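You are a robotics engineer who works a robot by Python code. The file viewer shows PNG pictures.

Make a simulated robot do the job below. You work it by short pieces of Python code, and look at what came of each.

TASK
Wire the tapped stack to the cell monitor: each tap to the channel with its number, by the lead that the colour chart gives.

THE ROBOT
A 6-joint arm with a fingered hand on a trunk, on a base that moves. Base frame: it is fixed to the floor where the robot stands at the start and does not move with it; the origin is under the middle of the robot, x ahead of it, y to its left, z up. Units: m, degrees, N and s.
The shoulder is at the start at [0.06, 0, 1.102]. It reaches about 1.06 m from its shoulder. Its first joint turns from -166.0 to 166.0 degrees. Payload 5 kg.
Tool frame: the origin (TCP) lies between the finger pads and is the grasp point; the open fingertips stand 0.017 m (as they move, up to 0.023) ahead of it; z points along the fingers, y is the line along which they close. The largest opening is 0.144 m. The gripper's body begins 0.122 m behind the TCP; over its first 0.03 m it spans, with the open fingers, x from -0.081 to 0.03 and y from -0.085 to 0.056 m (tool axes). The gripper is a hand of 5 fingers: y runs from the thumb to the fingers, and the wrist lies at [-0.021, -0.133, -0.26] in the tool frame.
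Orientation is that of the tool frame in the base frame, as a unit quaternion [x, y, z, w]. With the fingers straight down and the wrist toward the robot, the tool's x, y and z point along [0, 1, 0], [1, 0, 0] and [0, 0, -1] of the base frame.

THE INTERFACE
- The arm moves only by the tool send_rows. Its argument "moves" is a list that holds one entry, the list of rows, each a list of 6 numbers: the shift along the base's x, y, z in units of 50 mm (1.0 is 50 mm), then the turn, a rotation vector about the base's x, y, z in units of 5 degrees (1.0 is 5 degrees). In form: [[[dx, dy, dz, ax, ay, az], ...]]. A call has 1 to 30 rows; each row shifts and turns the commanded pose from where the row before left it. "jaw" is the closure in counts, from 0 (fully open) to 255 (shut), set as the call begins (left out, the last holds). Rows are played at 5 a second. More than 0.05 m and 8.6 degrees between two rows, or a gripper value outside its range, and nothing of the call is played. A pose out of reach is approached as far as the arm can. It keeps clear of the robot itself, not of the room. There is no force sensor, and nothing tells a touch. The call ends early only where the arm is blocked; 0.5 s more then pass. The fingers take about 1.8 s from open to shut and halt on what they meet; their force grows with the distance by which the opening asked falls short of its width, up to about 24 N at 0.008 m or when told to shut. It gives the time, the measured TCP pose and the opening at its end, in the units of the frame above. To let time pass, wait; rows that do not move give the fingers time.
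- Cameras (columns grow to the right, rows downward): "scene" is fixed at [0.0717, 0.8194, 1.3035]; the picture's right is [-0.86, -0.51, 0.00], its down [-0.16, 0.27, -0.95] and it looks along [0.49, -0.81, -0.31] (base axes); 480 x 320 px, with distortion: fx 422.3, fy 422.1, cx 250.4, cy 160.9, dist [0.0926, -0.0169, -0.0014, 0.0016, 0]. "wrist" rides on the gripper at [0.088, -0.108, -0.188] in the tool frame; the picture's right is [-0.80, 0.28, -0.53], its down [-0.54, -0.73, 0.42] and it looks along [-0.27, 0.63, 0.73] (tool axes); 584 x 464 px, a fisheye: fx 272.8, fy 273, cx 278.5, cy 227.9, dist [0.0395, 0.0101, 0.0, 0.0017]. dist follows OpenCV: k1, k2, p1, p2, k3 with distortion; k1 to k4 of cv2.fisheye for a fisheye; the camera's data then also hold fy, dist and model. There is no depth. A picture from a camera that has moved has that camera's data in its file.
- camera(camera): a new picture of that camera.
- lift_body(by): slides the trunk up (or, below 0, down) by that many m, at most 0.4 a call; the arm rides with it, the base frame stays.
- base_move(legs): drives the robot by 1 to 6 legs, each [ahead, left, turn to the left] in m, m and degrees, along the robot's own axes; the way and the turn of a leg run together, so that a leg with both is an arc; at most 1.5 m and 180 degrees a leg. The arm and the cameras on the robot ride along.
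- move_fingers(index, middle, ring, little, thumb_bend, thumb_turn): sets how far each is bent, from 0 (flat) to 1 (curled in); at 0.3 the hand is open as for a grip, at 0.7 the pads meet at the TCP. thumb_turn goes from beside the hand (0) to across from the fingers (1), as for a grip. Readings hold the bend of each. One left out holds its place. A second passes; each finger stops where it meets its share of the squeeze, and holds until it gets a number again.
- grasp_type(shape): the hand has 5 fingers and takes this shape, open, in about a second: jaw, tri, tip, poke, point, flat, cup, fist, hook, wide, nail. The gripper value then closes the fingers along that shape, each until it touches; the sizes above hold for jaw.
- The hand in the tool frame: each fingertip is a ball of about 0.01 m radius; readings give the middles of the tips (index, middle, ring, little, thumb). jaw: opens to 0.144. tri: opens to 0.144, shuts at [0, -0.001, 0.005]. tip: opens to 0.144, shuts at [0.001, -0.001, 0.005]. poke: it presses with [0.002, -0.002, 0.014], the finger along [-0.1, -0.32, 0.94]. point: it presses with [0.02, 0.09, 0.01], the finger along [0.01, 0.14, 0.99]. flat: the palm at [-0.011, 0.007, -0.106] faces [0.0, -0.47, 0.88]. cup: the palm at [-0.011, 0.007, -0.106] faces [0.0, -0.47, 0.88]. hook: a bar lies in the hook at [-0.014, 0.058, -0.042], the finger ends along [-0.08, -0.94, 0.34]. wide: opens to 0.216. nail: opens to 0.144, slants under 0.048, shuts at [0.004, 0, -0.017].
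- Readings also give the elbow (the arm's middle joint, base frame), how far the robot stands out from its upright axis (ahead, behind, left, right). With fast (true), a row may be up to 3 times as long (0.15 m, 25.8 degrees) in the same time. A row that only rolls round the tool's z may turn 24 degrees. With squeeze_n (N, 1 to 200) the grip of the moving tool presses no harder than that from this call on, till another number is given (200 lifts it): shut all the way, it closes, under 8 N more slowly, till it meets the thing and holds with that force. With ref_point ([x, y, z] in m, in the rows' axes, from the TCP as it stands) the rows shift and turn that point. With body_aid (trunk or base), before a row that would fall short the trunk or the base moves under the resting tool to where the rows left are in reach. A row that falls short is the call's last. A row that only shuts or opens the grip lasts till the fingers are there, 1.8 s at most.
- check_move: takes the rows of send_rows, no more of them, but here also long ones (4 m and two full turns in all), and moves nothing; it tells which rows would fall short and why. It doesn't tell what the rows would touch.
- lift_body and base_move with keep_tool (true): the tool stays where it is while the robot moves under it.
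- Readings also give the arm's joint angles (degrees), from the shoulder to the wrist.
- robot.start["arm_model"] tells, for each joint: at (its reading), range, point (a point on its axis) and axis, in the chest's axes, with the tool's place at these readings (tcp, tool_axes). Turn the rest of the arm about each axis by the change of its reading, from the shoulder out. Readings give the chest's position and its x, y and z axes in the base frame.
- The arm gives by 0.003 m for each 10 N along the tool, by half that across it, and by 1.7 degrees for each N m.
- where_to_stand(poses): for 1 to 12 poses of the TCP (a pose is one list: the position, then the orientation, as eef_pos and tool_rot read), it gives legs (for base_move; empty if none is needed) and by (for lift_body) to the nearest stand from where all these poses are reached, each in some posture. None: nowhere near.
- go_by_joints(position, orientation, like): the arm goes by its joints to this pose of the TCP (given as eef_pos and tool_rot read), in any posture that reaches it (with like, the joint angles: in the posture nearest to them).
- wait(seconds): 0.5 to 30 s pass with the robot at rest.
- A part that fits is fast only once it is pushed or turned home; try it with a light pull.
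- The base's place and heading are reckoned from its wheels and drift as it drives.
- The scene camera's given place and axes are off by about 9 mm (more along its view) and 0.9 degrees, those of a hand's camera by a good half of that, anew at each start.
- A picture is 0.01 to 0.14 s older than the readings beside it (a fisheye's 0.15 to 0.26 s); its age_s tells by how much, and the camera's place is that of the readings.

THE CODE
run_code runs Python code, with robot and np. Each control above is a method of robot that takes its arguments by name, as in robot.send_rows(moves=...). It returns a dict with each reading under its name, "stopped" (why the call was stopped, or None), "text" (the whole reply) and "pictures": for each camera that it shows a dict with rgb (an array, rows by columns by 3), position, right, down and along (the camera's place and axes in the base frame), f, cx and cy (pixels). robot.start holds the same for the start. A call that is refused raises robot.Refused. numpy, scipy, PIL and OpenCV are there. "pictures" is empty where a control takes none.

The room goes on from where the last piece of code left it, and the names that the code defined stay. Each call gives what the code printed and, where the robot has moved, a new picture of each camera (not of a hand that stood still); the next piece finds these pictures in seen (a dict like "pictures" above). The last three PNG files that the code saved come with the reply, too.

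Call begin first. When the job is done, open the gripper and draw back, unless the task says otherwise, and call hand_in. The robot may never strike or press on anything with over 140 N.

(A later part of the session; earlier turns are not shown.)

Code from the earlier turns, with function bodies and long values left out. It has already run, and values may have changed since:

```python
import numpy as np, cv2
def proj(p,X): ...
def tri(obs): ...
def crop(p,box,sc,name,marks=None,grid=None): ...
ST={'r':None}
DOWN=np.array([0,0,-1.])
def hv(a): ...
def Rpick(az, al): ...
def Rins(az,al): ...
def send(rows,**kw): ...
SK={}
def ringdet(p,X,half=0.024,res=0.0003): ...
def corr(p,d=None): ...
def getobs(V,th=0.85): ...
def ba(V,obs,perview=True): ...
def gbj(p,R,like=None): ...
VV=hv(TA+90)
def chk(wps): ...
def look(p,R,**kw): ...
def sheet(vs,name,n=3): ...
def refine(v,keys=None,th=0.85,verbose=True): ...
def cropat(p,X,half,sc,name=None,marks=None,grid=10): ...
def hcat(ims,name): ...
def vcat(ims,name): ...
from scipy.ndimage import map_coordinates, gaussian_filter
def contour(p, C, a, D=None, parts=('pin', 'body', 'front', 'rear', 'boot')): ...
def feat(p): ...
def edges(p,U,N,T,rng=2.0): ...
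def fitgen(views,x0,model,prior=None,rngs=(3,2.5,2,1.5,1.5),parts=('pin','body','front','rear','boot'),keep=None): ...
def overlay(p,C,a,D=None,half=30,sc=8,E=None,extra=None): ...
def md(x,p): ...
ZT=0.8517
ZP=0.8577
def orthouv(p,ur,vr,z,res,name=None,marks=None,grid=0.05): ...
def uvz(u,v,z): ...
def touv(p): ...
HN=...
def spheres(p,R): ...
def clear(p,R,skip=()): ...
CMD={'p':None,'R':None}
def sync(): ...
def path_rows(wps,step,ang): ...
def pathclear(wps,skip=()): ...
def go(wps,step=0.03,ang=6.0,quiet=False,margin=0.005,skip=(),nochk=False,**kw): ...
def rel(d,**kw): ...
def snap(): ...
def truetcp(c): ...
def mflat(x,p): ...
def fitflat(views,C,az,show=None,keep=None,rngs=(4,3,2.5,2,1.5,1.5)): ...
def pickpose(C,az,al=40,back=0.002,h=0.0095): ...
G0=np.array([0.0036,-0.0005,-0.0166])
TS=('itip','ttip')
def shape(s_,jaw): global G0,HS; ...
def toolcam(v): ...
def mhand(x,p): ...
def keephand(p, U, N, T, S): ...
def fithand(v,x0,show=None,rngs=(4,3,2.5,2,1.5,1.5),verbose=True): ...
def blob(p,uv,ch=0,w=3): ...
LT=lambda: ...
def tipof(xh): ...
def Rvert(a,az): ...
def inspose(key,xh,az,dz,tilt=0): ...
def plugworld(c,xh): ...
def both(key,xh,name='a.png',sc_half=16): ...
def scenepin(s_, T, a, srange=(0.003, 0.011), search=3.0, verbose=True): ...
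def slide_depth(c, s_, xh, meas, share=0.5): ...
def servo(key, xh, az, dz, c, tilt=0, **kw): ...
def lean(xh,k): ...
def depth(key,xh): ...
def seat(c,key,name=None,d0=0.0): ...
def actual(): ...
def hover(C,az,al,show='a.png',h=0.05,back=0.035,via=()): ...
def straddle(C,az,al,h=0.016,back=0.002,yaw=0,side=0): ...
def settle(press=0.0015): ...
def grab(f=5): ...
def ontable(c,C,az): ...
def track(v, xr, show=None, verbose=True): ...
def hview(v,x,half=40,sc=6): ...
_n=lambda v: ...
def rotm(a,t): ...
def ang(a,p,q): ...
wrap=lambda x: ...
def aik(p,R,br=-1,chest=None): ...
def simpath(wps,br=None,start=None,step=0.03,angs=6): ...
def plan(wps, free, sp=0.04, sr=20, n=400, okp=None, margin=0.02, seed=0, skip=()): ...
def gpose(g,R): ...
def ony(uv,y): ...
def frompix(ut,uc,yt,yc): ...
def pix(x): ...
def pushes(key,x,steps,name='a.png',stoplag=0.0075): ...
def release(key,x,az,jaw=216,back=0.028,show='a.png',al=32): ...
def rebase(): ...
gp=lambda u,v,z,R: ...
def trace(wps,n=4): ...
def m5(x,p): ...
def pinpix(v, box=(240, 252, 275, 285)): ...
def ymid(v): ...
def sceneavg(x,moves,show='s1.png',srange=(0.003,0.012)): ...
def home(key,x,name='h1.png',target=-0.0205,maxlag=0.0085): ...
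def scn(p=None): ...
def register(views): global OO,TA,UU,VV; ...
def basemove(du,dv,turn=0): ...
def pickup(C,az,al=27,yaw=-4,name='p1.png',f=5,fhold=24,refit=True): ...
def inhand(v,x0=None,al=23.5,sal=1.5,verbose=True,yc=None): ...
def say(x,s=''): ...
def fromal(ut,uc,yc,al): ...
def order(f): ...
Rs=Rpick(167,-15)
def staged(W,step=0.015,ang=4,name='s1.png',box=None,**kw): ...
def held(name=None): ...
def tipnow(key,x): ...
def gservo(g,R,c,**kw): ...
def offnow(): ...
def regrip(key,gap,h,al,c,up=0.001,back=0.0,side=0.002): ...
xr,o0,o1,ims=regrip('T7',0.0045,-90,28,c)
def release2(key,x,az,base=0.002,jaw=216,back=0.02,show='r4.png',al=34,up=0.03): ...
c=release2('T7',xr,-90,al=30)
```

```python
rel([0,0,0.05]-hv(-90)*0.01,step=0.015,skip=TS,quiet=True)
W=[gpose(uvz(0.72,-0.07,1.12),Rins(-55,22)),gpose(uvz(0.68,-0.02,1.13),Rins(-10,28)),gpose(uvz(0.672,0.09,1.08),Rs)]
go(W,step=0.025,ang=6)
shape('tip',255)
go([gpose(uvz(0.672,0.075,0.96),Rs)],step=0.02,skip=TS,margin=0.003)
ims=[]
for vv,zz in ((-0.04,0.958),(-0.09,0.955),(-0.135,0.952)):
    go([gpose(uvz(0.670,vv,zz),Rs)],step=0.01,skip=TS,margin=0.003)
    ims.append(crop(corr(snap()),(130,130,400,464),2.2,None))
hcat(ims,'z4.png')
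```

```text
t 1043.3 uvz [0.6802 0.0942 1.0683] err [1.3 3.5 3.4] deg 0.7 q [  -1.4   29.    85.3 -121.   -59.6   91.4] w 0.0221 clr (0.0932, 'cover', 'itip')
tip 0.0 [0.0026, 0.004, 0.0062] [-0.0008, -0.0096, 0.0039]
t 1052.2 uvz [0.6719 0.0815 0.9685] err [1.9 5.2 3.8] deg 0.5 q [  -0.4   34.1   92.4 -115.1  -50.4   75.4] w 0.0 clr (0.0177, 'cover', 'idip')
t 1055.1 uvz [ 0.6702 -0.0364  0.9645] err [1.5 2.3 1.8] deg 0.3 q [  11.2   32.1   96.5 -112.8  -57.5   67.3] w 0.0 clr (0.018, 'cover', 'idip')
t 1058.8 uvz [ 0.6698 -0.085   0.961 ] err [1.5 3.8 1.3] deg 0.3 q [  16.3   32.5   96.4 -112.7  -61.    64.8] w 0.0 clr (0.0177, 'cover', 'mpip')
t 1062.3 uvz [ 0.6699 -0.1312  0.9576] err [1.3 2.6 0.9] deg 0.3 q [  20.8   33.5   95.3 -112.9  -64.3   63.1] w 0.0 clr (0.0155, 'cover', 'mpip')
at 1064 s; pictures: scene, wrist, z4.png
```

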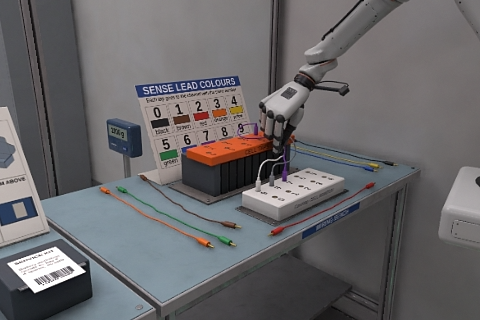

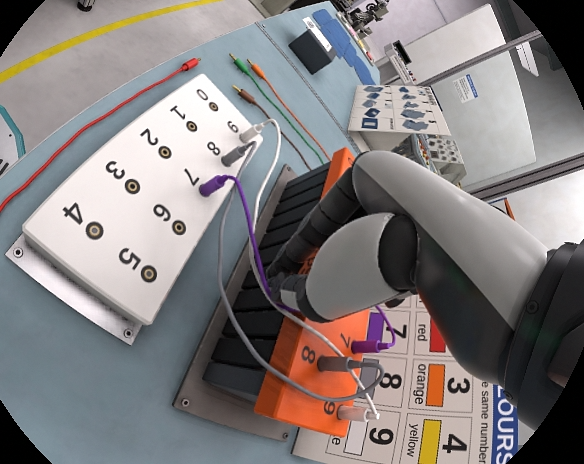

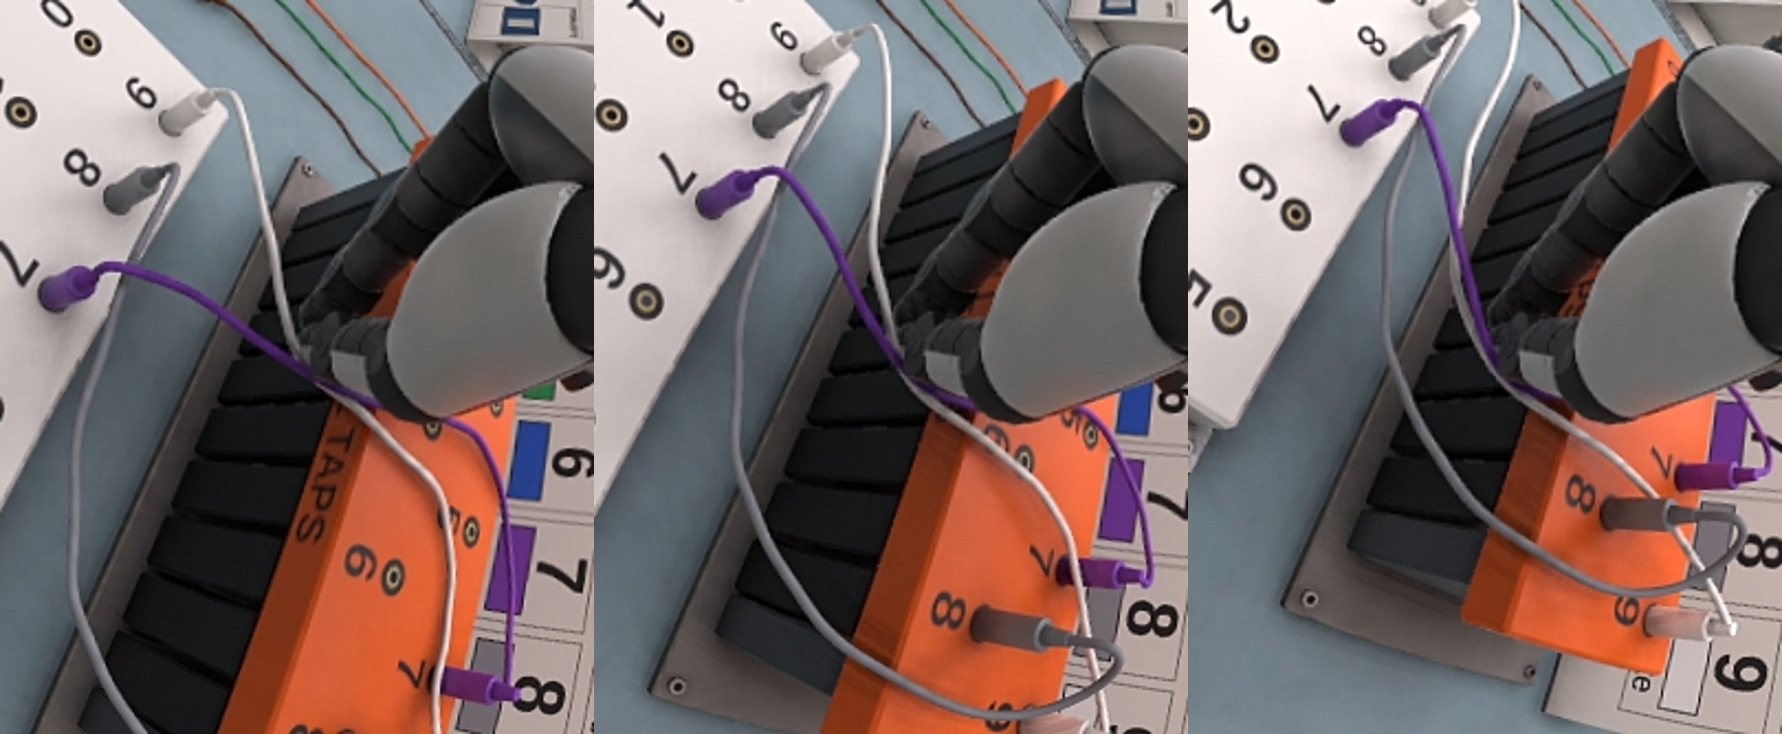

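```python
go([gpose(uvz(0.668,-0.10,0.975),Rs),gpose(uvz(0.668,-0.06,1.06),Rs),gpose(uvz(0.70,-0.05,1.13),Rs)],step=0.015,skip=TS,margin=0.003)
v1=snap(); c1=refine(v1)
orthouv(c1,(0.5,0.87),(-0.28,0.12),0.978,0.0004,'o2.png',grid=0.05)
```

```text
t 1070.0 uvz [ 0.7009 -0.0449  1.1342] err [ 2.5  3.6 -0.5] deg 0.3 q [  12.2   26.2   79.8 -117.1  -77.5   92.5] w 0.0 clr (0.0204, 'cover', 'idip')
refine 14 rms 0.07 [-0.4 -0.6 -0.5] [-0.07 -0.    0.01]
at 1070 s; pictures: scene, wrist, o2.png
```

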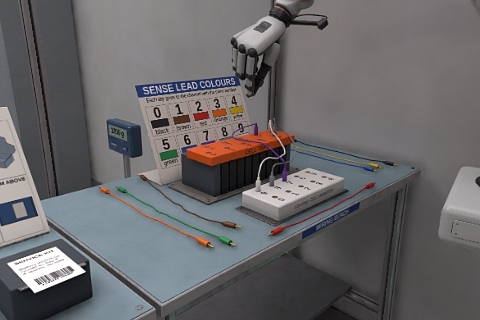

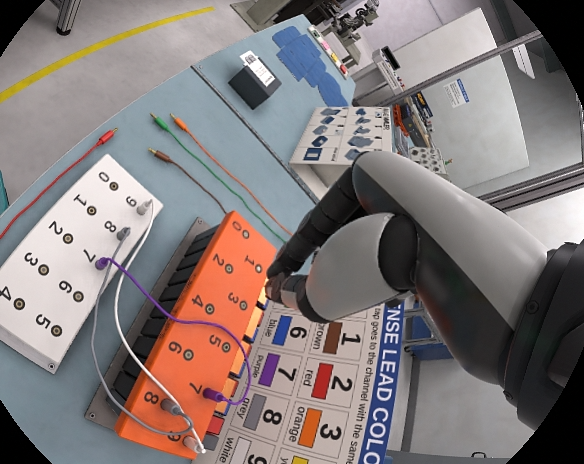

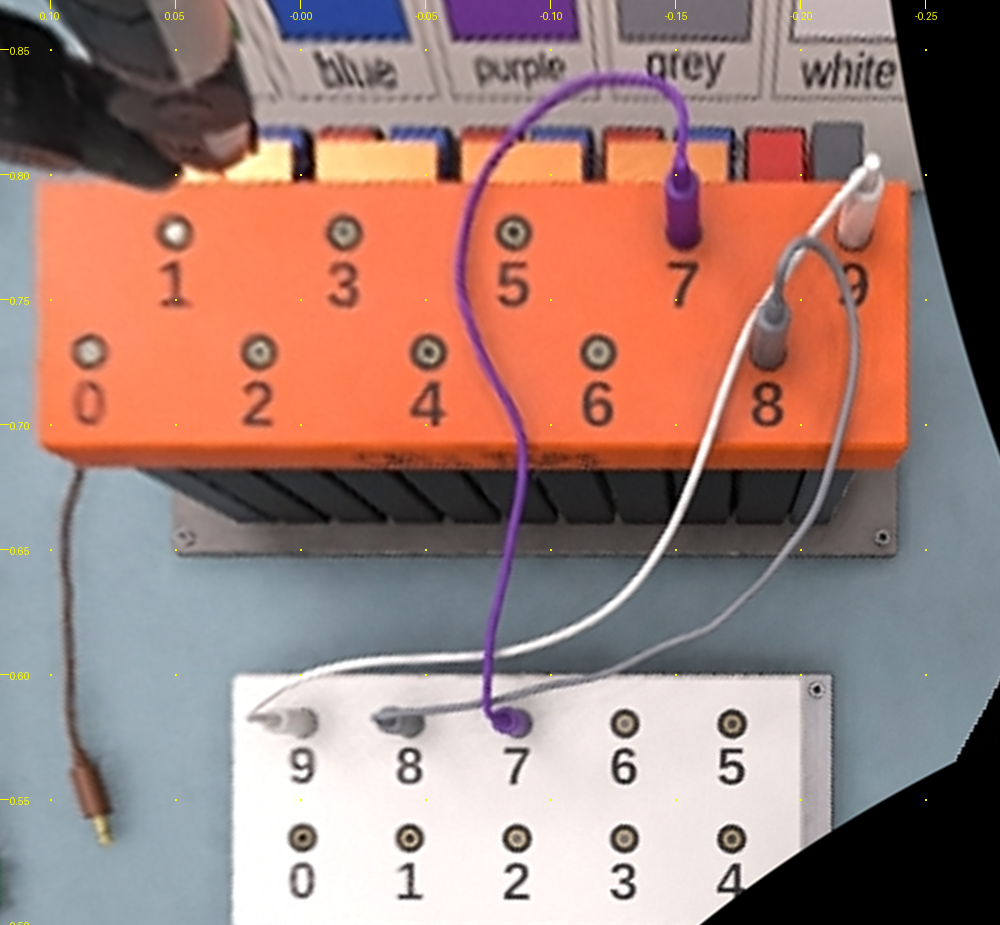

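```python
shape('nail',245)
for az_,al_ in[(77,0),(77,10),(77,-10),(-103,0)]:
    for vv in(-0.464,-0.37):
        p,R=gpose(uvz(0.53,vv,ZT+0.0115),Rpick(az_,al_)); q=aik(p,R); print(az_,al_,vv,None if q is None else np.round(q),clear(p,R,TS)[:3])
```

```text
nail 0.005 [0.0039, 0.0132, -0.015] [0.0033, -0.0131, -0.0175]
77 0 -0.464 [ 55.  32. 119. -82. -28.  60.] [(0.0079, 'table', 'idip'), (0.0705, 'wall', 'lmcp'), (0.1973, 'plate', 'ipip')]
77 0 -0.37 [ 45.  27. 129. -59. -24.  44.] [(0.0079, 'table', 'idip'), (0.12, 'plate', 'ipip'), (0.1222, 'mflange', 'idip')]
77 10 -0.464 [ 59.  36. 113. -93. -38.  79.] [(0.008, 'table', 'idip'), (0.034, 'wall', 'wrist'), (0.2027, 'plate', 'ipip')]
77 10 -0.37 [ 50.  30. 125. -78. -33.  67.] [(0.008, 'table', 'idip'), (0.1235, 'mflange', 'idip'), (0.1243, 'plate', 'ipip')]
77 -10 -0.464 [ 51.  30. 124. -55. -21.  27.] [(0.0075, 'table', 'idip'), (0.0853, 'wall', 'lpip'), (0.1817, 'monitor', 'cam')]
77 -10 -0.37 [ 39.  25. 133. -24. -20.   6.] [(0.0075, 'table', 'idip'), (0.1156, 'plate', 'ipip'), (0.1167, 'mflange', 'ipip')]
-103 0 -0.464 [  36.   55.   75. -162. -103.   14.] [(0.0079, 'table', 'idip'), (0.0451, 'wall', 'cam'), (0.1567, 'mflange', 'lpip')]
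-103 0 -0.37 [  28.   51.   83. -159.  -99.   19.] [(0.0079, 'table', 'idip'), (0.0722, 'mflange', 'lpip'), (0.0793, 'monitor', 'lpip')]
at 1076 s; pictures: scene, wrist
```

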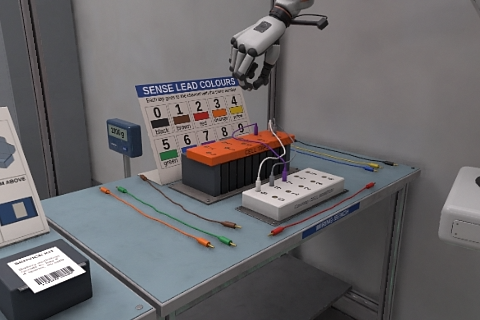

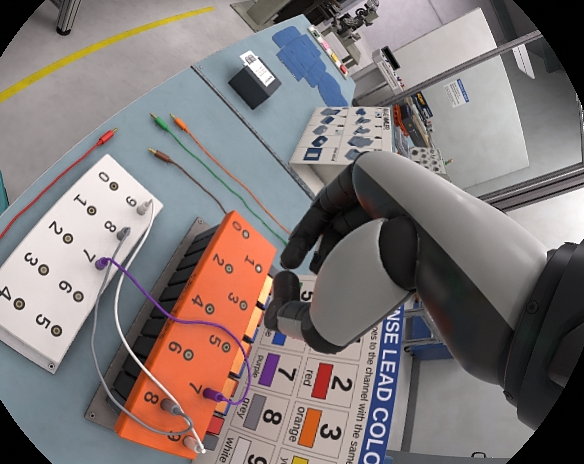

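```python
Rq=Rpick(77,0)
W=[gpose(uvz(0.56,-0.30,1.08),Rins(-25,88)),gpose(uvz(0.53,-0.42,0.98),Rins(-80,90)),gpose(uvz(0.53,-0.464,0.92),Rq)]
trace(W); go(W,step=0.025,ang=6)
v=snap(); c=refine(v)
orthouv(c,(0.44,0.70),(-0.59,-0.30),ZP,0.0004,'o5.png',grid=0.02)
```

```text
[ 0.66 -0.11  1.13] [  19.   22.   88. -116.  -79.   89.]
[ 0.63 -0.17  1.11] [  26.   21.   93. -115.  -82.   88.]
[ 0.59 -0.24  1.1 ] [  33.   20.   96. -115.  -85.   86.]
[ 0.56 -0.3   1.08] [  40.   22.   97. -116.  -89.   86.]
[ 0.55 -0.33  1.05] [  44.   20.  102. -116.  -79.   86.]
[ 0.54 -0.36  1.03] [  48.   20.  107. -116.  -68.   86.]
[ 0.54 -0.39  1.01] [  51.   19.  112. -114.  -58.   86.]
[ 0.53 -0.42  0.98] [  54.   20.  116. -112.  -48.   86.]
[ 0.53 -0.43  0.96] [  54.   21.  117. -109.  -43.   85.]
[ 0.53 -0.44  0.95] [  55.   22.  118. -106.  -38.   83.]
[ 0.53 -0.45  0.94] [  55.   23.  119. -102.  -33.   80.]
[ 0.53 -0.46  0.92] [ 55.  25. 120. -97. -29.  77.]
t 1081.9 uvz [ 0.5308 -0.4629  0.9046] err [1.4 4.5 1.2] deg 0.3 q [ 54.3  23.9 120.3 -97.2 -28.3  77.6] w 0.0051 clr (0.0572, 'table', 'itip')
refine 3 rms 0.03 [-0.  -1.  -0.2] [ 0.02 -0.09  0.06]
at 1082 s; pictures: scene, wrist, o5.png
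```

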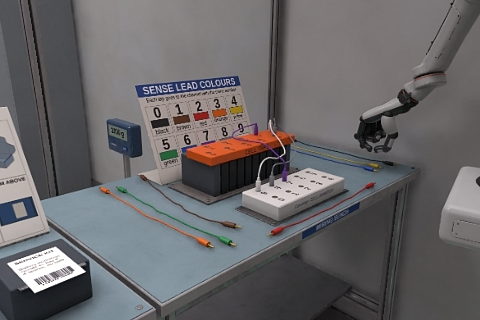

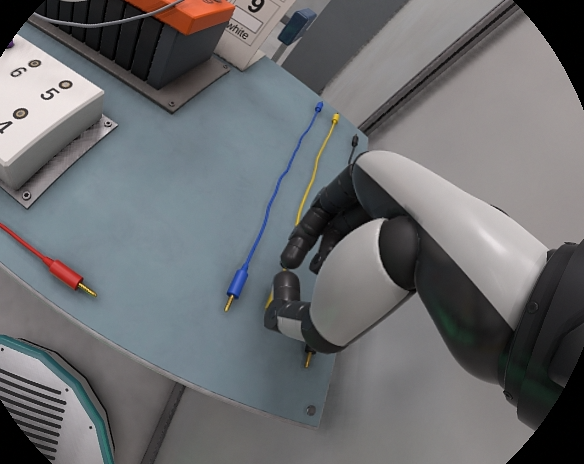

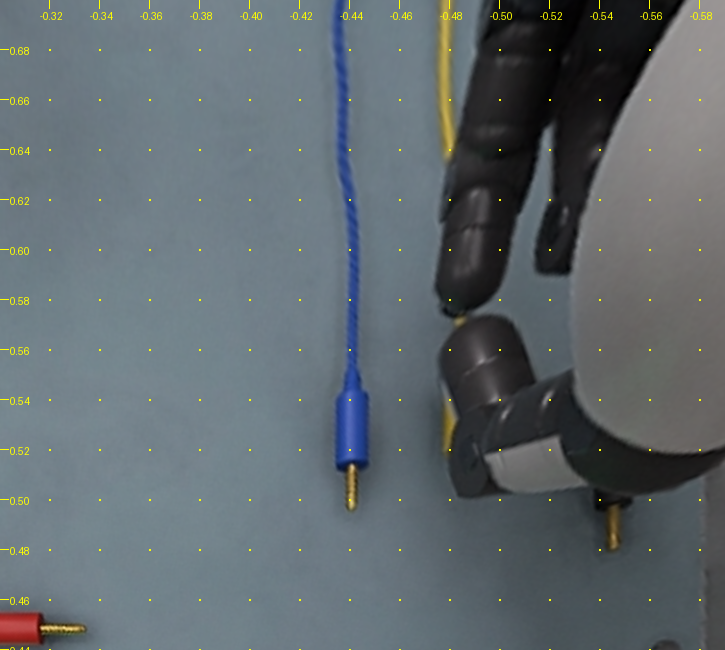

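```python
send([[0]*6]*2,jaw=255,squeeze_n=5)
gservo(uvz(0.529,-0.4625,ZT+0.022),Rq,c,step=0.012,skip=TS,margin=0.002); c=refine(snap())
gservo(uvz(0.529,-0.4625,ZT+0.012),Rq,c,step=0.005,skip=TS,margin=0.002); c=refine(snap())
tp,tR=truetcp(c); print(touv(tp+tR@G0)-[0,0,ZT])
ims=[crop(c,(190,200,340,350),4,None)]
for k in range(2):
    rel(VV*0.045,step=0.006,skip=TS,margin=0.002); c=refine(snap()); ims.append(crop(c,(190,200,340,350),4,None))
    tp,tR=truetcp(c); print(touv(tp+tR@G0)-[0,0,ZT])
hcat(ims,'z5.png')
```

```text
t 1085.0 uvz [ 0.5284 -0.4664  0.8556] err [0.9 5.3 1.4] deg 0.7 q [ 54.6  30.7 119.3 -85.8 -27.2  64. ] w 0.0 clr (0.0154, 'table', 'idip')
refine 1 rms 0.01 [ 0.  -0.8 -0.7] [ 0.27 -0.09  0.1 ]
t 1086.2 uvz [ 0.5279 -0.4667  0.8454] err [ 0.8  5.3 -0. ] deg 0.5 q [ 54.7  31.8 119.5 -81.8 -27.1  59.6] w 0.0 clr (0.0068, 'table', 'idip')
refine 1 rms 0.01 [-0.3 -0.2 -0.6] [ 0.11 -0.14 -0.01]
[ 0.528  -0.4638  0.0123]
t 1088.8 uvz [ 0.5278 -0.422   0.8458] err [0.6 5.1 0.4] deg 0.6 q [ 50.   29.1 124.7 -71.4 -24.9  51.6] w 0.0 clr (0.0068, 'table', 'idip')
refine 3 rms 0.02 [-0.9 -1.2 -0.6] [ 0.02 -0.17 -0.08]
[ 0.5285 -0.4178  0.012 ]
t 1091.3 uvz [ 0.528  -0.3761  0.8476] err [1.  5.9 2.2] deg 0.4 q [ 44.8  26.6 129.2 -60.2 -23.2  43.8] w 0.0 clr (0.0068, 'table', 'idip')
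refine 4 rms 0.02 [-0.3 -1.2  0.4] [-0.03 -0.03  0.05]
[ 0.5288 -0.3725  0.0135]
at 1092 s; pictures: scene, wrist, z5.png
```

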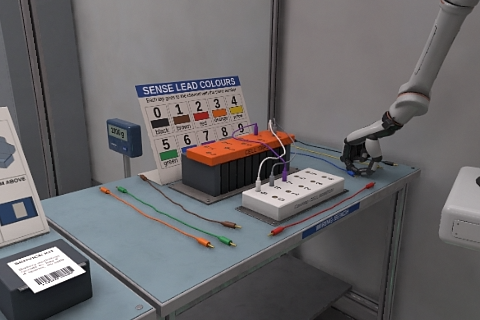

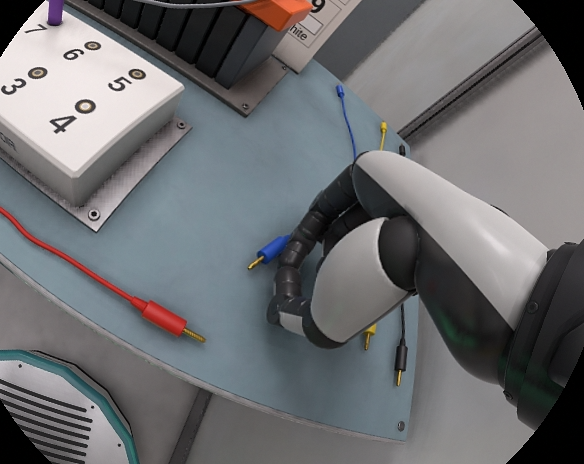

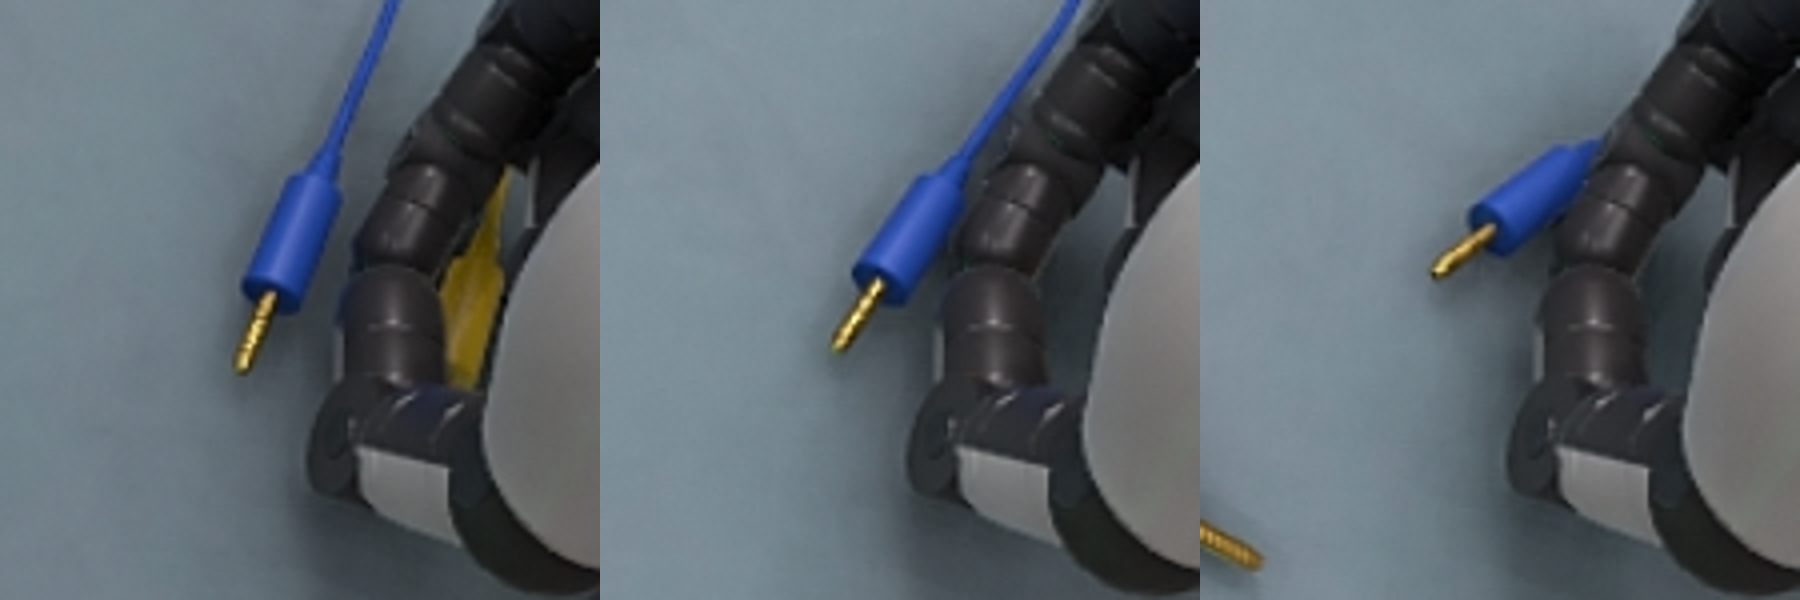

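```python
rel(-VV*0.006+[0,0,0.012],step=0.005,skip=TS,margin=0.002,quiet=True); rel(-VV*0.02+[0,0,0.05],step=0.015,skip=TS,quiet=True)
v=snap(); c=refine(v)
orthouv(c,(0.44,0.70),(-0.55,-0.26),ZP,0.0004,'o6.png',grid=0.02)
```

```text
refine 4 rms 0.02 [ 0.1 -1.3 -0.5] [ 0.12 -0.08  0.08]
at 1095 s; pictures: scene, wrist, o6.png
```

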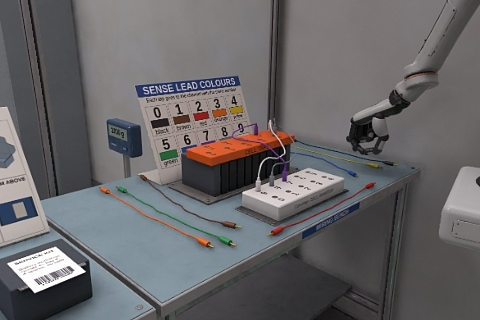

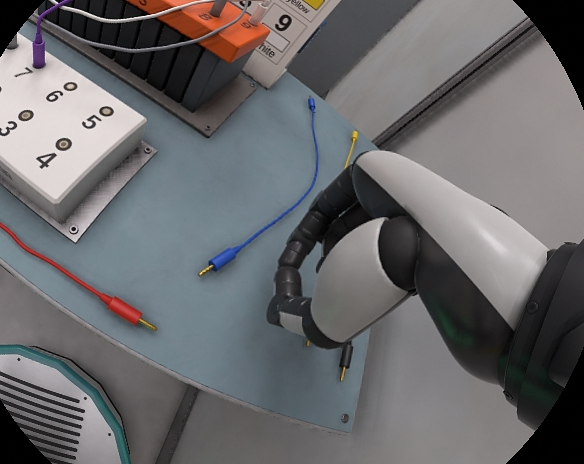

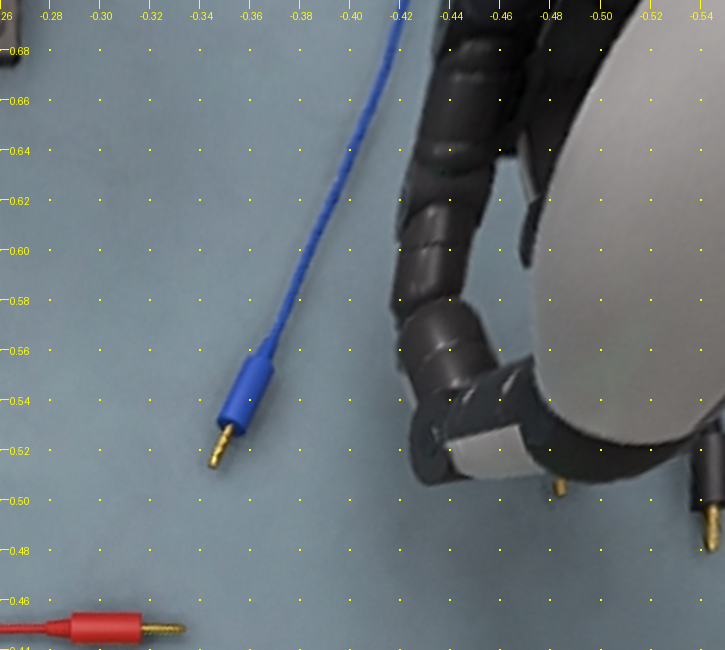

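```python
Cb,azb=fitflat([c],uvz(0.542,-0.359,ZP),143,'f2.png')
for al_ in(27,22):
  for yw in(-4,0,4):
    p,R=pickpose(Cb,azb+yw,al_); print(al_,yw,np.round(aik(p,R)),clear(p,R,TS)[:3])
print(HN)
```

```text
flat fit uv [ 0.5415 -0.3579  0.8577] az 141.2 med res 0.11
27 -4 [  47.   58.   77. -116.  -93.  105.] [(0.0043, 'table', 'rpip'), (0.0256, 'wall', 'wrist'), (0.0706, 'mflange', 'ipip')]
27 0 [  46.   59.   74. -117.  -96.  105.] [(0.0043, 'table', 'rpip'), (0.0296, 'wall', 'wrist'), (0.0681, 'mflange', 'ipip')]
27 4 [  45.   60.   72. -117.  -99.  105.] [(0.0043, 'table', 'rpip'), (0.0345, 'wall', 'wrist'), (0.0659, 'mflange', 'ipip')]
22 -4 [  47.   54.   82. -117.  -87.   98.] [(0.0059, 'table', 'idip'), (0.0347, 'wall', 'wrist'), (0.0697, 'mflange', 'ipip')]
22 0 [  46.   55.   80. -118.  -89.   98.] [(0.0059, 'table', 'idip'), (0.0376, 'wall', 'wrist'), (0.0674, 'mflange', 'ipip')]
22 4 [  45.   56.   78. -119.  -92.   98.] [(0.0059, 'table', 'idip'), (0.0413, 'wall', 'wrist'), (0.0653, 'mflange', 'ipip')]
['itip', 'ttip', 'idip', 'ipip', 'imcp', 'mpip', 'mdip', 'rpip', 'rdip', 'lpip', 'lmcp', 'mmcp', 'tip_j', 'tmcp', 'tbase', 'palm', 'palm2', 'flange', 'wrist', 'cam', 'bracket', 'fore', 'fore', 'fore', 'fore', 'fore']
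at 1095 s; pictures: f2.png
```

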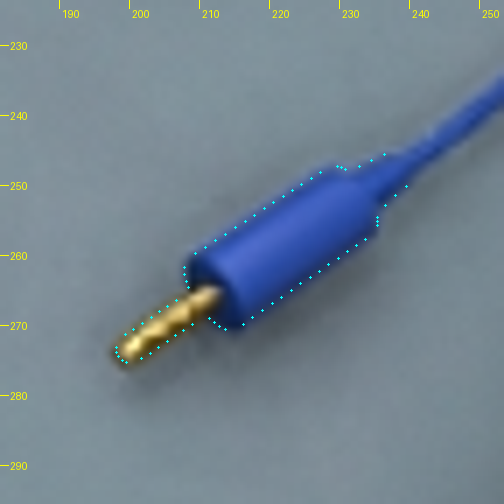

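```python
send([[0]*6]*2,jaw=215)
Cb,azb,c=hover(Cb,azb-4,26,show=None,h=0.04,back=0.008,via=[gpose(uvz(0.535,-0.37,0.95),Rpick(105,8))])
xb=pickup(Cb,azb,26,name='p3.png')
```

```text
t 1099.0 uvz [ 0.5475 -0.356   0.8873] err [1.5 4.1 0.1] deg 0.4 q [  45.9   52.8   77.9 -115.2  -95.7  107.6] w 0.024 clr (0.0234, 'wall', 'wrist')
refine 7 rms 0.04 [ 1.  -0.1 -0.4] [-0.01 -0.05  0.04]
flat fit uv [ 0.5416 -0.3584  0.8577] az 140.3 med res 0.17
straddle: G-plug along,side,height mm [-2.   3.  17.7]
flat fit uv [ 0.5422 -0.3578  0.8577] az 142.1 med res 0.23
G height 17.8 -> 10.3
closed 0.006 [0.0049, 0.0119, -0.0144] [0.0026, -0.0167, -0.0172]
t 1108.8 uvz [ 0.5418 -0.3569  0.8696] err [1.5 2.9 2.9] deg 0.4 q [  46.5   53.8   79.3 -115.7  -92.6  105.5] w 0.0042 clr (0.015, 'table', 'rpip')
plug C [ 4.1 -2.3 -9.4] alpha 23.4 yaw -2.9 tip [32.4 -3.9  2.9] r -9.7 px [[247.8, 263.4], [282.7, 274.1]] res 0.23 w 0.0042
at 1109 s; pictures: scene, wrist, p3.png
```

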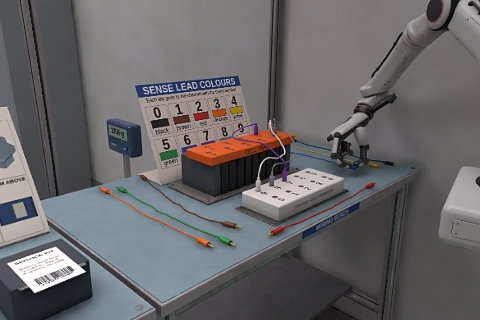

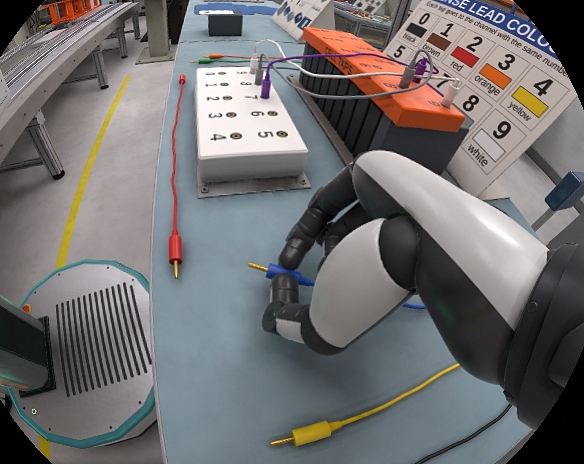

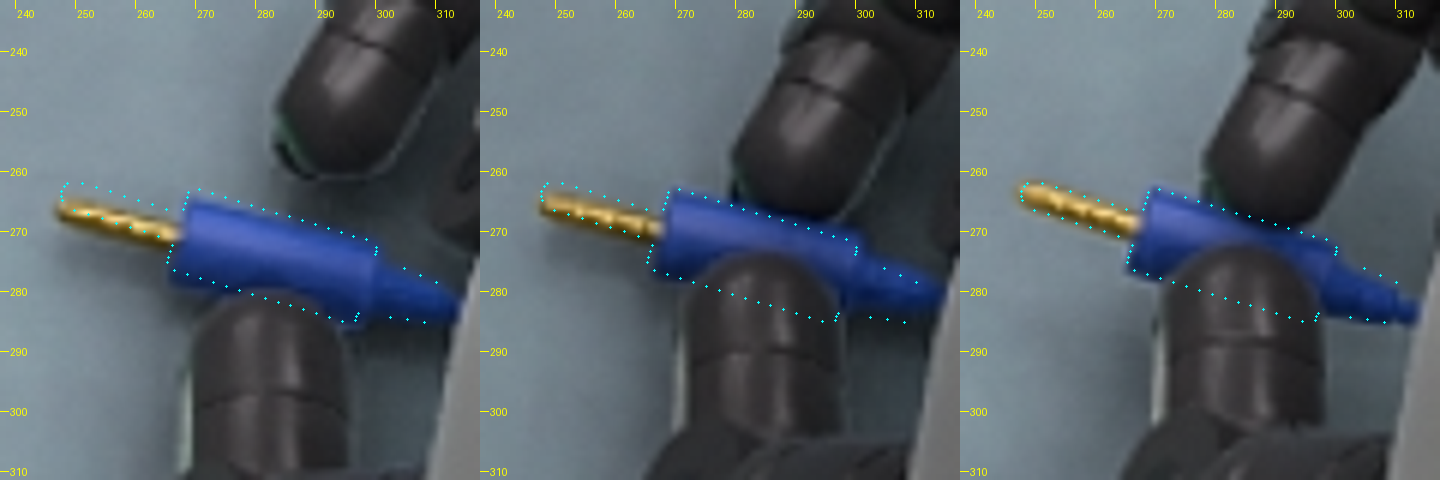

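```python
W=[gpose(uvz(0.55,-0.35,0.98),Rins(-35,100)),gpose(uvz(0.60,-0.345,1.12),Rins(-30,70)),gpose(uvz(0.62,-0.34,1.26),Rins(-24,48)),gpose(uvz(0.55,-0.33,1.30),Rins(-22,42)),gpose(uvz(0.475,-0.32,1.30),Rins(-20,42))]
t=chk(W); print(t,pathclear(W,TS))
if t.startswith('every'):
    staged(W,step=0.012,name='s6.png',box=(250,0,450,220))
    robot.wait(seconds=2); v=snap(); s_=scn(); xb=inhand(v,xb)
```

```text
every row is in reach (0.032, 'wall', 'wrist')
t 1111.5 uvz [ 0.5487 -0.3432  0.9651] err [-0.5  6.9  2.1] deg 0.5 q [  44.    35.6   91.2 -118.2  -87.5   92.9] w 0.0038 clr (0.032, 'wall', 'wrist')
t 1115.0 uvz [ 0.608  -0.3409  1.1086] err [0.6 6.3 3. ] deg 0.5 q [  43.2   15.   100.2 -113.1  -76.    70.8] w 0.0038 clr (0.0732, 'wall', 'wrist')
t 1118.4 uvz [ 0.633  -0.3367  1.2525] err [0.6 5.4 2.4] deg 0.4 q [  45.4    3.3  100.2 -102.5  -78.    56.4] w 0.004 clr (0.1126, 'wall', 'wrist')
t 1121.6 uvz [ 0.5636 -0.3258  1.2935] err [0.4 6.  1.9] deg 0.3 q [ 51.1  -9.1 110.  -96.4 -84.7  51.7] w 0.0036 clr (0.1234, 'wall', 'wrist')
t 1125.2 uvz [ 0.4874 -0.3168  1.2922] err [-1.3  4.8  0.6] deg 0.3 q [ 58.5 -18.3 118.4 -92.7 -95.3  51.4] w 0.0033 clr (0.13, 'wall', 'wrist')
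plug C [ 4.4 -2.1 -8.7] alpha 23.5 yaw 0.7 tip [32.7 -1.7  3.7] r -9.1 px [[247.9, 261.5], [282.0, 274.0]] res 0.18 w 0.0033
at 1131 s; pictures: scene, wrist
```

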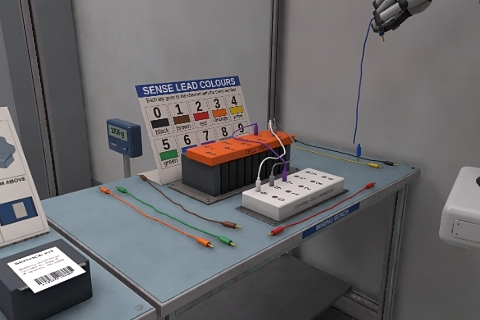

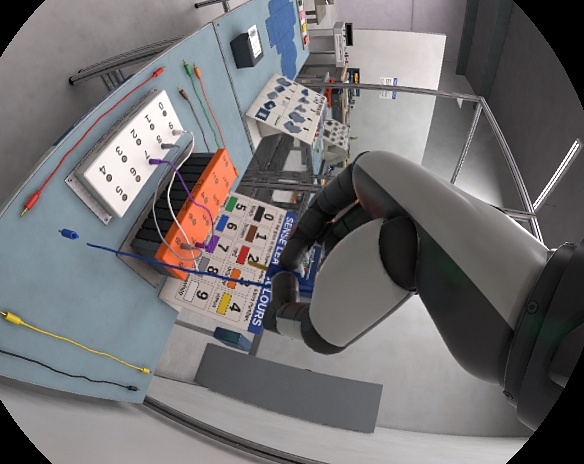

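```python
def blob(p,box,col,sel='low'):
    x0,y0,x1,y1=box; im=p['rgb'][y0:y1,x0:x1].astype(float); n=im/(im.sum(2,keepdims=True)+1); cc=np.array(col,float)/sum(col)
    m=(np.linalg.norm(n-cc,axis=2)<0.10).astype(np.uint8); m=cv2.morphologyEx(m,cv2.MORPH_OPEN,np.ones((3,3),np.uint8))
    yy,xx=np.nonzero(m); return None if len(xx)==0 else (round(xx.mean()+x0,1),round(yy.mean()+y0,1))
print(s_['rgb'][150,358])
for k in range(8):
    s_=scn(); print(ST['r']['t'] if 't' in ST['r'] else '',blob(s_,(335,130,385,165),s_['rgb'][150,358] if k==0 else colb),end=' ')
    if k==0: colb=np.array([25,50,130])
```

```text
[ 70  78 104]
code167:2: RuntimeWarning: overflow encountered in scalar add
  x0,y0,x1,y1=box; im=p['rgb'][y0:y1,x0:x1].astype(float); n=im/(im.sum(2,keepdims=True)+1); cc=np.array(col,float)/sum(col)
1129.7 None 1129.7 (np.float64(352.0), np.float64(151.0)) 1129.7 (np.float64(352.0), np.float64(150.5)) 1129.7 (np.float64(352.0), np.float64(150.5)) 1129.7 (np.float64(352.0), np.float64(151.0)) 1129.7 (np.float64(352.0), np.float64(150.5)) 1129.7 (np.float64(352.0), np.float64(151.0)) 1129.7 (np.float64(352.0), np.float64(151.0))
at 1135 s; pictures: none, as the robot has not moved
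```

```python
v=snap(); c=refine(v); s_=scn()
ub=blob(c,(20,200,140,290),colb); us=blob(s_,(335,130,385,165),colb); print(ub,us)
P,e=tri([(c,ub),(s_,us)]); print(touv(P),e)
hcat([crop(c,(20,180,160,320),4,None,grid=20),crop(s_,(320,110,390,180),8,None,grid=10)],'t1.png')
```

```text
refine 7 rms 0.05 [-0.3 -0.2  0.4] [-0.05 -0.04 -0.07]
(np.float64(79.0), np.float64(239.9)) (np.float64(353.0), np.float64(150.5))
[ 0.5214 -0.3163  0.9465] [array([0., 0.]), array([0., 0.])]
at 1136 s; pictures: scene, wrist, t1.png
```

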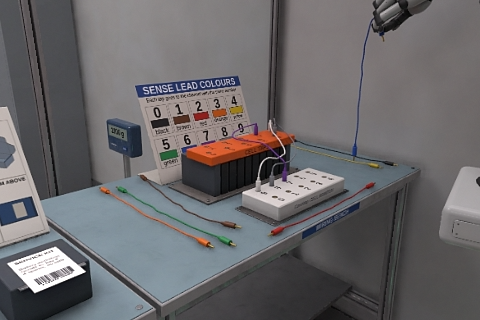

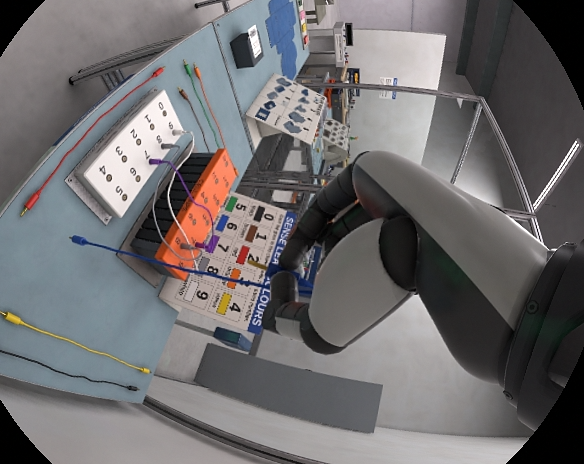

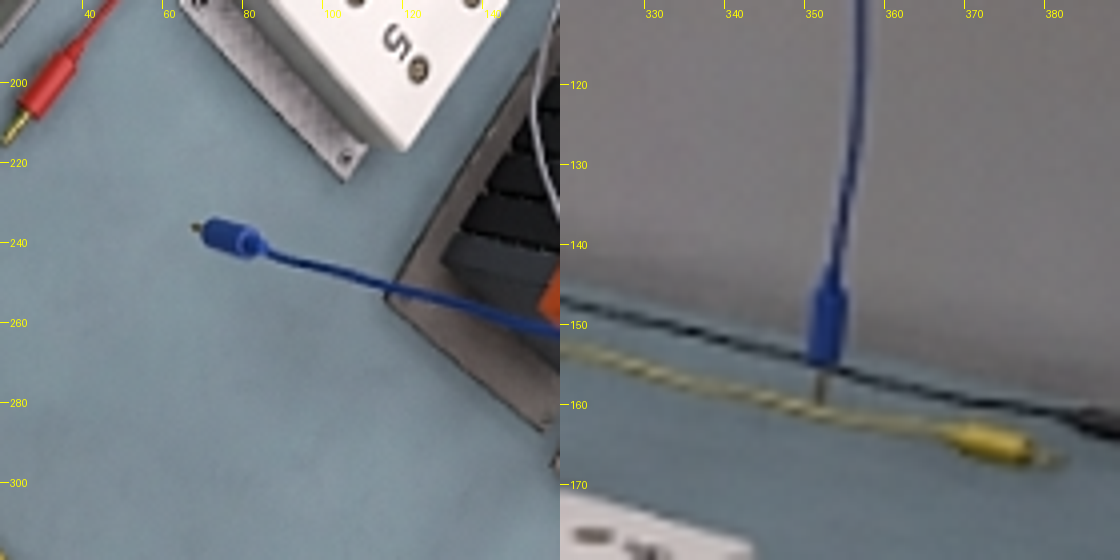

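```python
W2=[gpose(uvz(0.469,-0.335,1.233),Rins(-20,42)),gpose(uvz(0.54,-0.333,1.165),Rins(-20,36)),gpose(uvz(0.59,-0.30,1.115),Rins(-25,28)),gpose(uvz(0.66,-0.19,1.085),Rins(-35,24)),gpose(uvz(0.715,-0.12,1.05),Rins(-40,22))]
t=chk(W2); print(t,pathclear(W2,TS))
if t.startswith('every'):
    staged(W2,step=0.01,ang=3,name='s7.png',box=(230,60,400,220))
    v=snap(); xb=inhand(v,xb,al=21)
```

```text
every row is in reach (0.0625, 'cover', 'idip')
t 1138.2 uvz [ 0.4826 -0.3325  1.2251] err [-0.2  3.9  0.5] deg 0.3 q [ 60.9 -15.1 125.4 -92.8 -91.1  39.5] w 0.0032 clr (0.1178, 'wall', 'wrist')
t 1141.2 uvz [ 0.5538 -0.3285  1.159 ] err [-0.3  6.   0.8] deg 0.4 q [ 54.4  -3.9 127.4 -87.  -77.1  19. ] w 0.0035 clr (0.1187, 'wall', 'wrist')
t 1143.4 uvz [ 0.6039 -0.2996  1.1098] err [-1.4  3.7 -0.6] deg 0.6 q [ 45.8   1.6 134.4 -69.  -63.7  -6.6] w 0.0031 clr (0.1355, 'wall', 'wrist')
t 1146.9 uvz [ 0.6749 -0.1911  1.0828] err [0.3 4.7 1.3] deg 0.5 q [ 19.9   6.7 136.6 -27.3 -45.2 -39.7] w 0.0031 clr (0.1005, 'cover', 'idip')
t 1150.1 uvz [ 0.7302 -0.1219  1.0479] err [1.2 5.1 0.8] deg 0.6 q [  6.   18.7 128.3   3.7 -45.7 -59.8] w 0.0029 clr (0.0625, 'cover', 'idip')
plug C [ 3.5 -2.4 -8. ] alpha 21.1 yaw -0.2 tip [32.4 -2.5  3.2] r -9.5 px [[248.2, 262.2], [282.2, 275.0]] res 0.24 w 0.0029
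at 1151 s; pictures: scene, wrist
```

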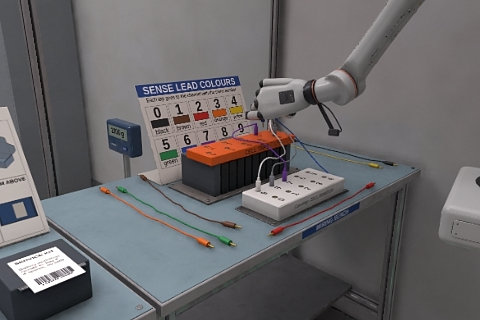

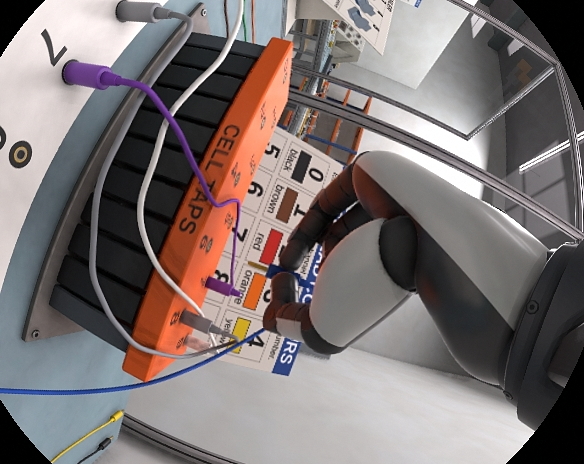

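```python
def approach(key,x,h,al=21,name='b1.png',d1=0.014,d2=0.005):
    c=refine(snap(),verbose=False); servo(key,x,h,d1,c,step=0.008,skip=TS,margin=0,quiet=True)
    v=snap(); x=inhand(v,x,al=al,verbose=False); c=refine(v,verbose=False); servo(key,x,h,d2,c,step=0.004,skip=TS,margin=0)
    v=snap(); x=inhand(v,x,al=al)
    c,s_=both(key,x,name,sc_half=10)
    T,a=plugworld(c,x); meas=scenepin(s_,T,a,(0.001,0.007)); return x,c,s_,meas
xb,c,s_,meas=approach('T6',xb,-38,name='b1.png')
```

```text
t 1154.0 uvz [ 0.7386 -0.1221  1.0133] err [1.2 4.4 0.8] deg 0.4 q [  7.3  25.3 126.9   2.8 -53.7 -56.9] w 0.0029 clr (0.0278, 'cover', 'idip')
plug C [ 3.5 -2.4 -8. ] alpha 21.1 yaw -0.1 tip [32.4 -2.4  3.2] r -9.5 px [[248.3, 262.1], [282.3, 275.0]] res 0.18 w 0.0029
refine 1 rms 0.00 [-0.  -0.1 -0.1] [ 0.01 -0.01  0.01]
tip-socket uvz mm [ 0.47 -0.44  3.67] tilt uv deg [-0.2  0.3] w 0.0029
scene pin offset px: colour 3.00 (0.8) lum 2.00 (3.5)
at 1155 s; pictures: scene, wrist, b1.png
```

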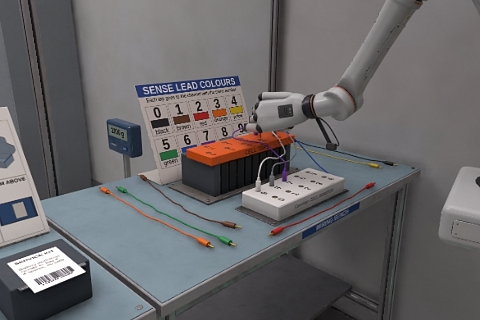

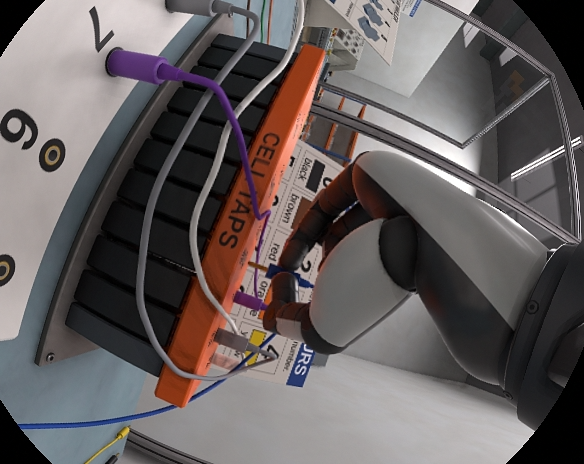

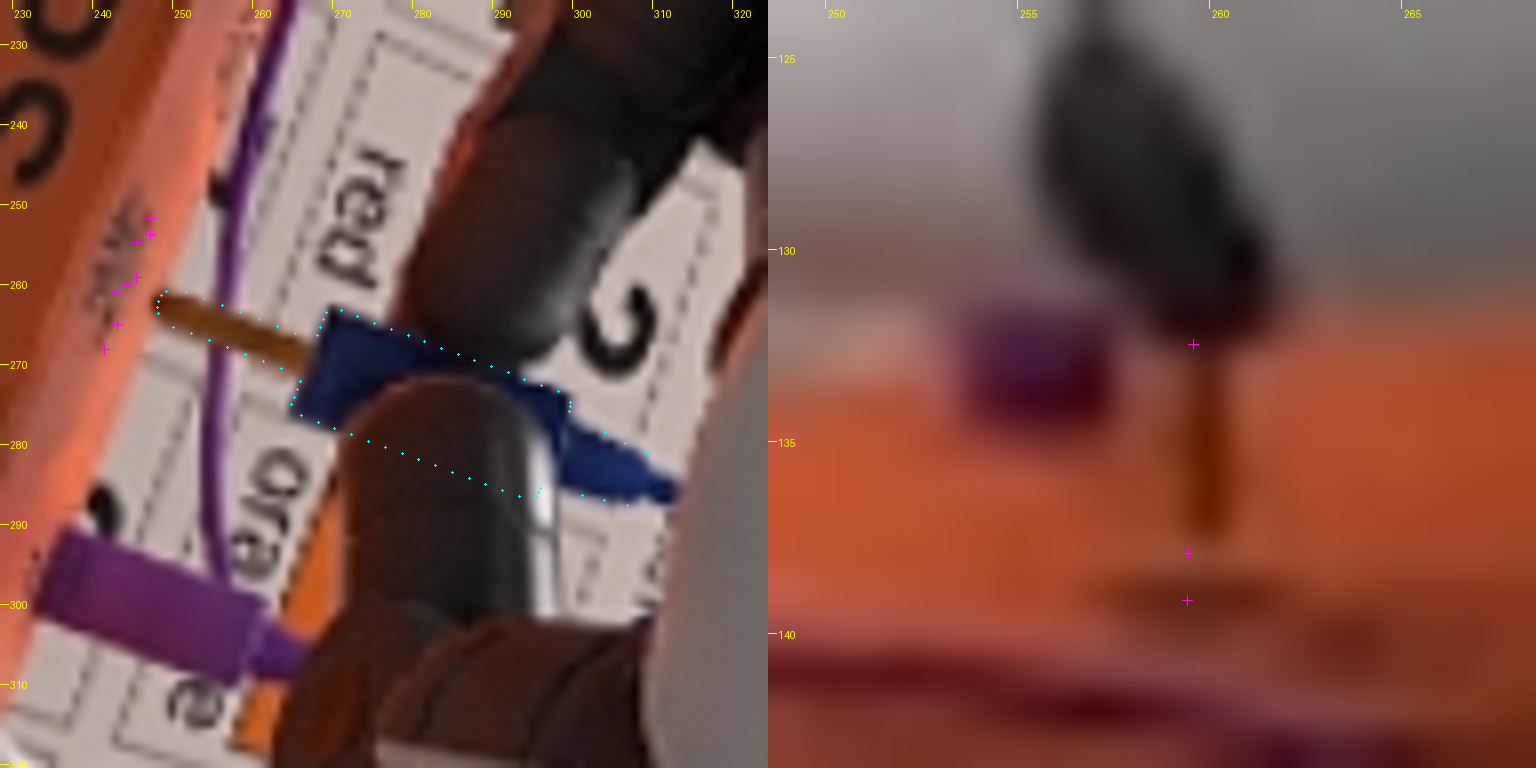

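```python
def scenepin2(s_,T,a,srange=(0.002,0.010),search=2.2):
    u0=proj(s_,T-a*srange[0]);u1=proj(s_,T-a*srange[1]); e=(u1-u0)/np.linalg.norm(u1-u0); n=np.array([-e[1],e[0]])
    ts=np.arange(-6,6.01,0.1); L=s_['rgb'].astype(float)@np.array([0.3,0.59,0.11]); pr=0
    for f in np.linspace(0,1,7):
        Q=(u0+(u1-u0)*f)[None]+ts[:,None]*n; pr=pr+map_coordinates(L,[Q[:,1],Q[:,0]],order=3,mode='nearest')/7
    d=gaussian_filter(pr,14)-gaussian_filter(pr,4); m=np.abs(ts)<=search; t=ts[m][np.argmax(d[m])]
    print('scene pin offset px %.2f (contrast %.1f)'%(t,d[m].max())); return (u0+u1)/2+n*t,n,np.mean(srange)
T,a=plugworld(c,xb); meas=scenepin2(s_,T,a)
xb=slide_depth(c,s_,xb,meas,share=0.5)
servo('T6',xb,-38,0.003,c,step=0.004,skip=TS,margin=-0.004)
c,s_=both('T6',xb,'b2.png',sc_half=10); T,a=plugworld(c,xb); meas=scenepin2(s_,T,a)
```

```text
scene pin offset px 0.50 (contrast 19.9)
depth shift -2.1 mm -> C [ 3.7 -2.9 -8.9] alpha 19.3 yaw -1.0 tip [32.9 -3.5  1.4]
t 1155.8 uvz [ 0.739  -0.1218  1.0129] err [1.  4.1 0.9] deg 0.6 q [  6.7  26.3 127.3   6.2 -57.3 -57.6] w 0.0034 clr (0.0265, 'cover', 'tip_j')
refine 1 rms 0.00 [ 0.2 -0.7  0.1] [0.04 0.02 0.05]
tip-socket uvz mm [-0.39 -0.69  3.81] tilt uv deg [-0.2  0. ] w 0.0031
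scene pin offset px 0.20 (contrast 22.1)
at 1156 s; pictures: scene, wrist, b2.png
```

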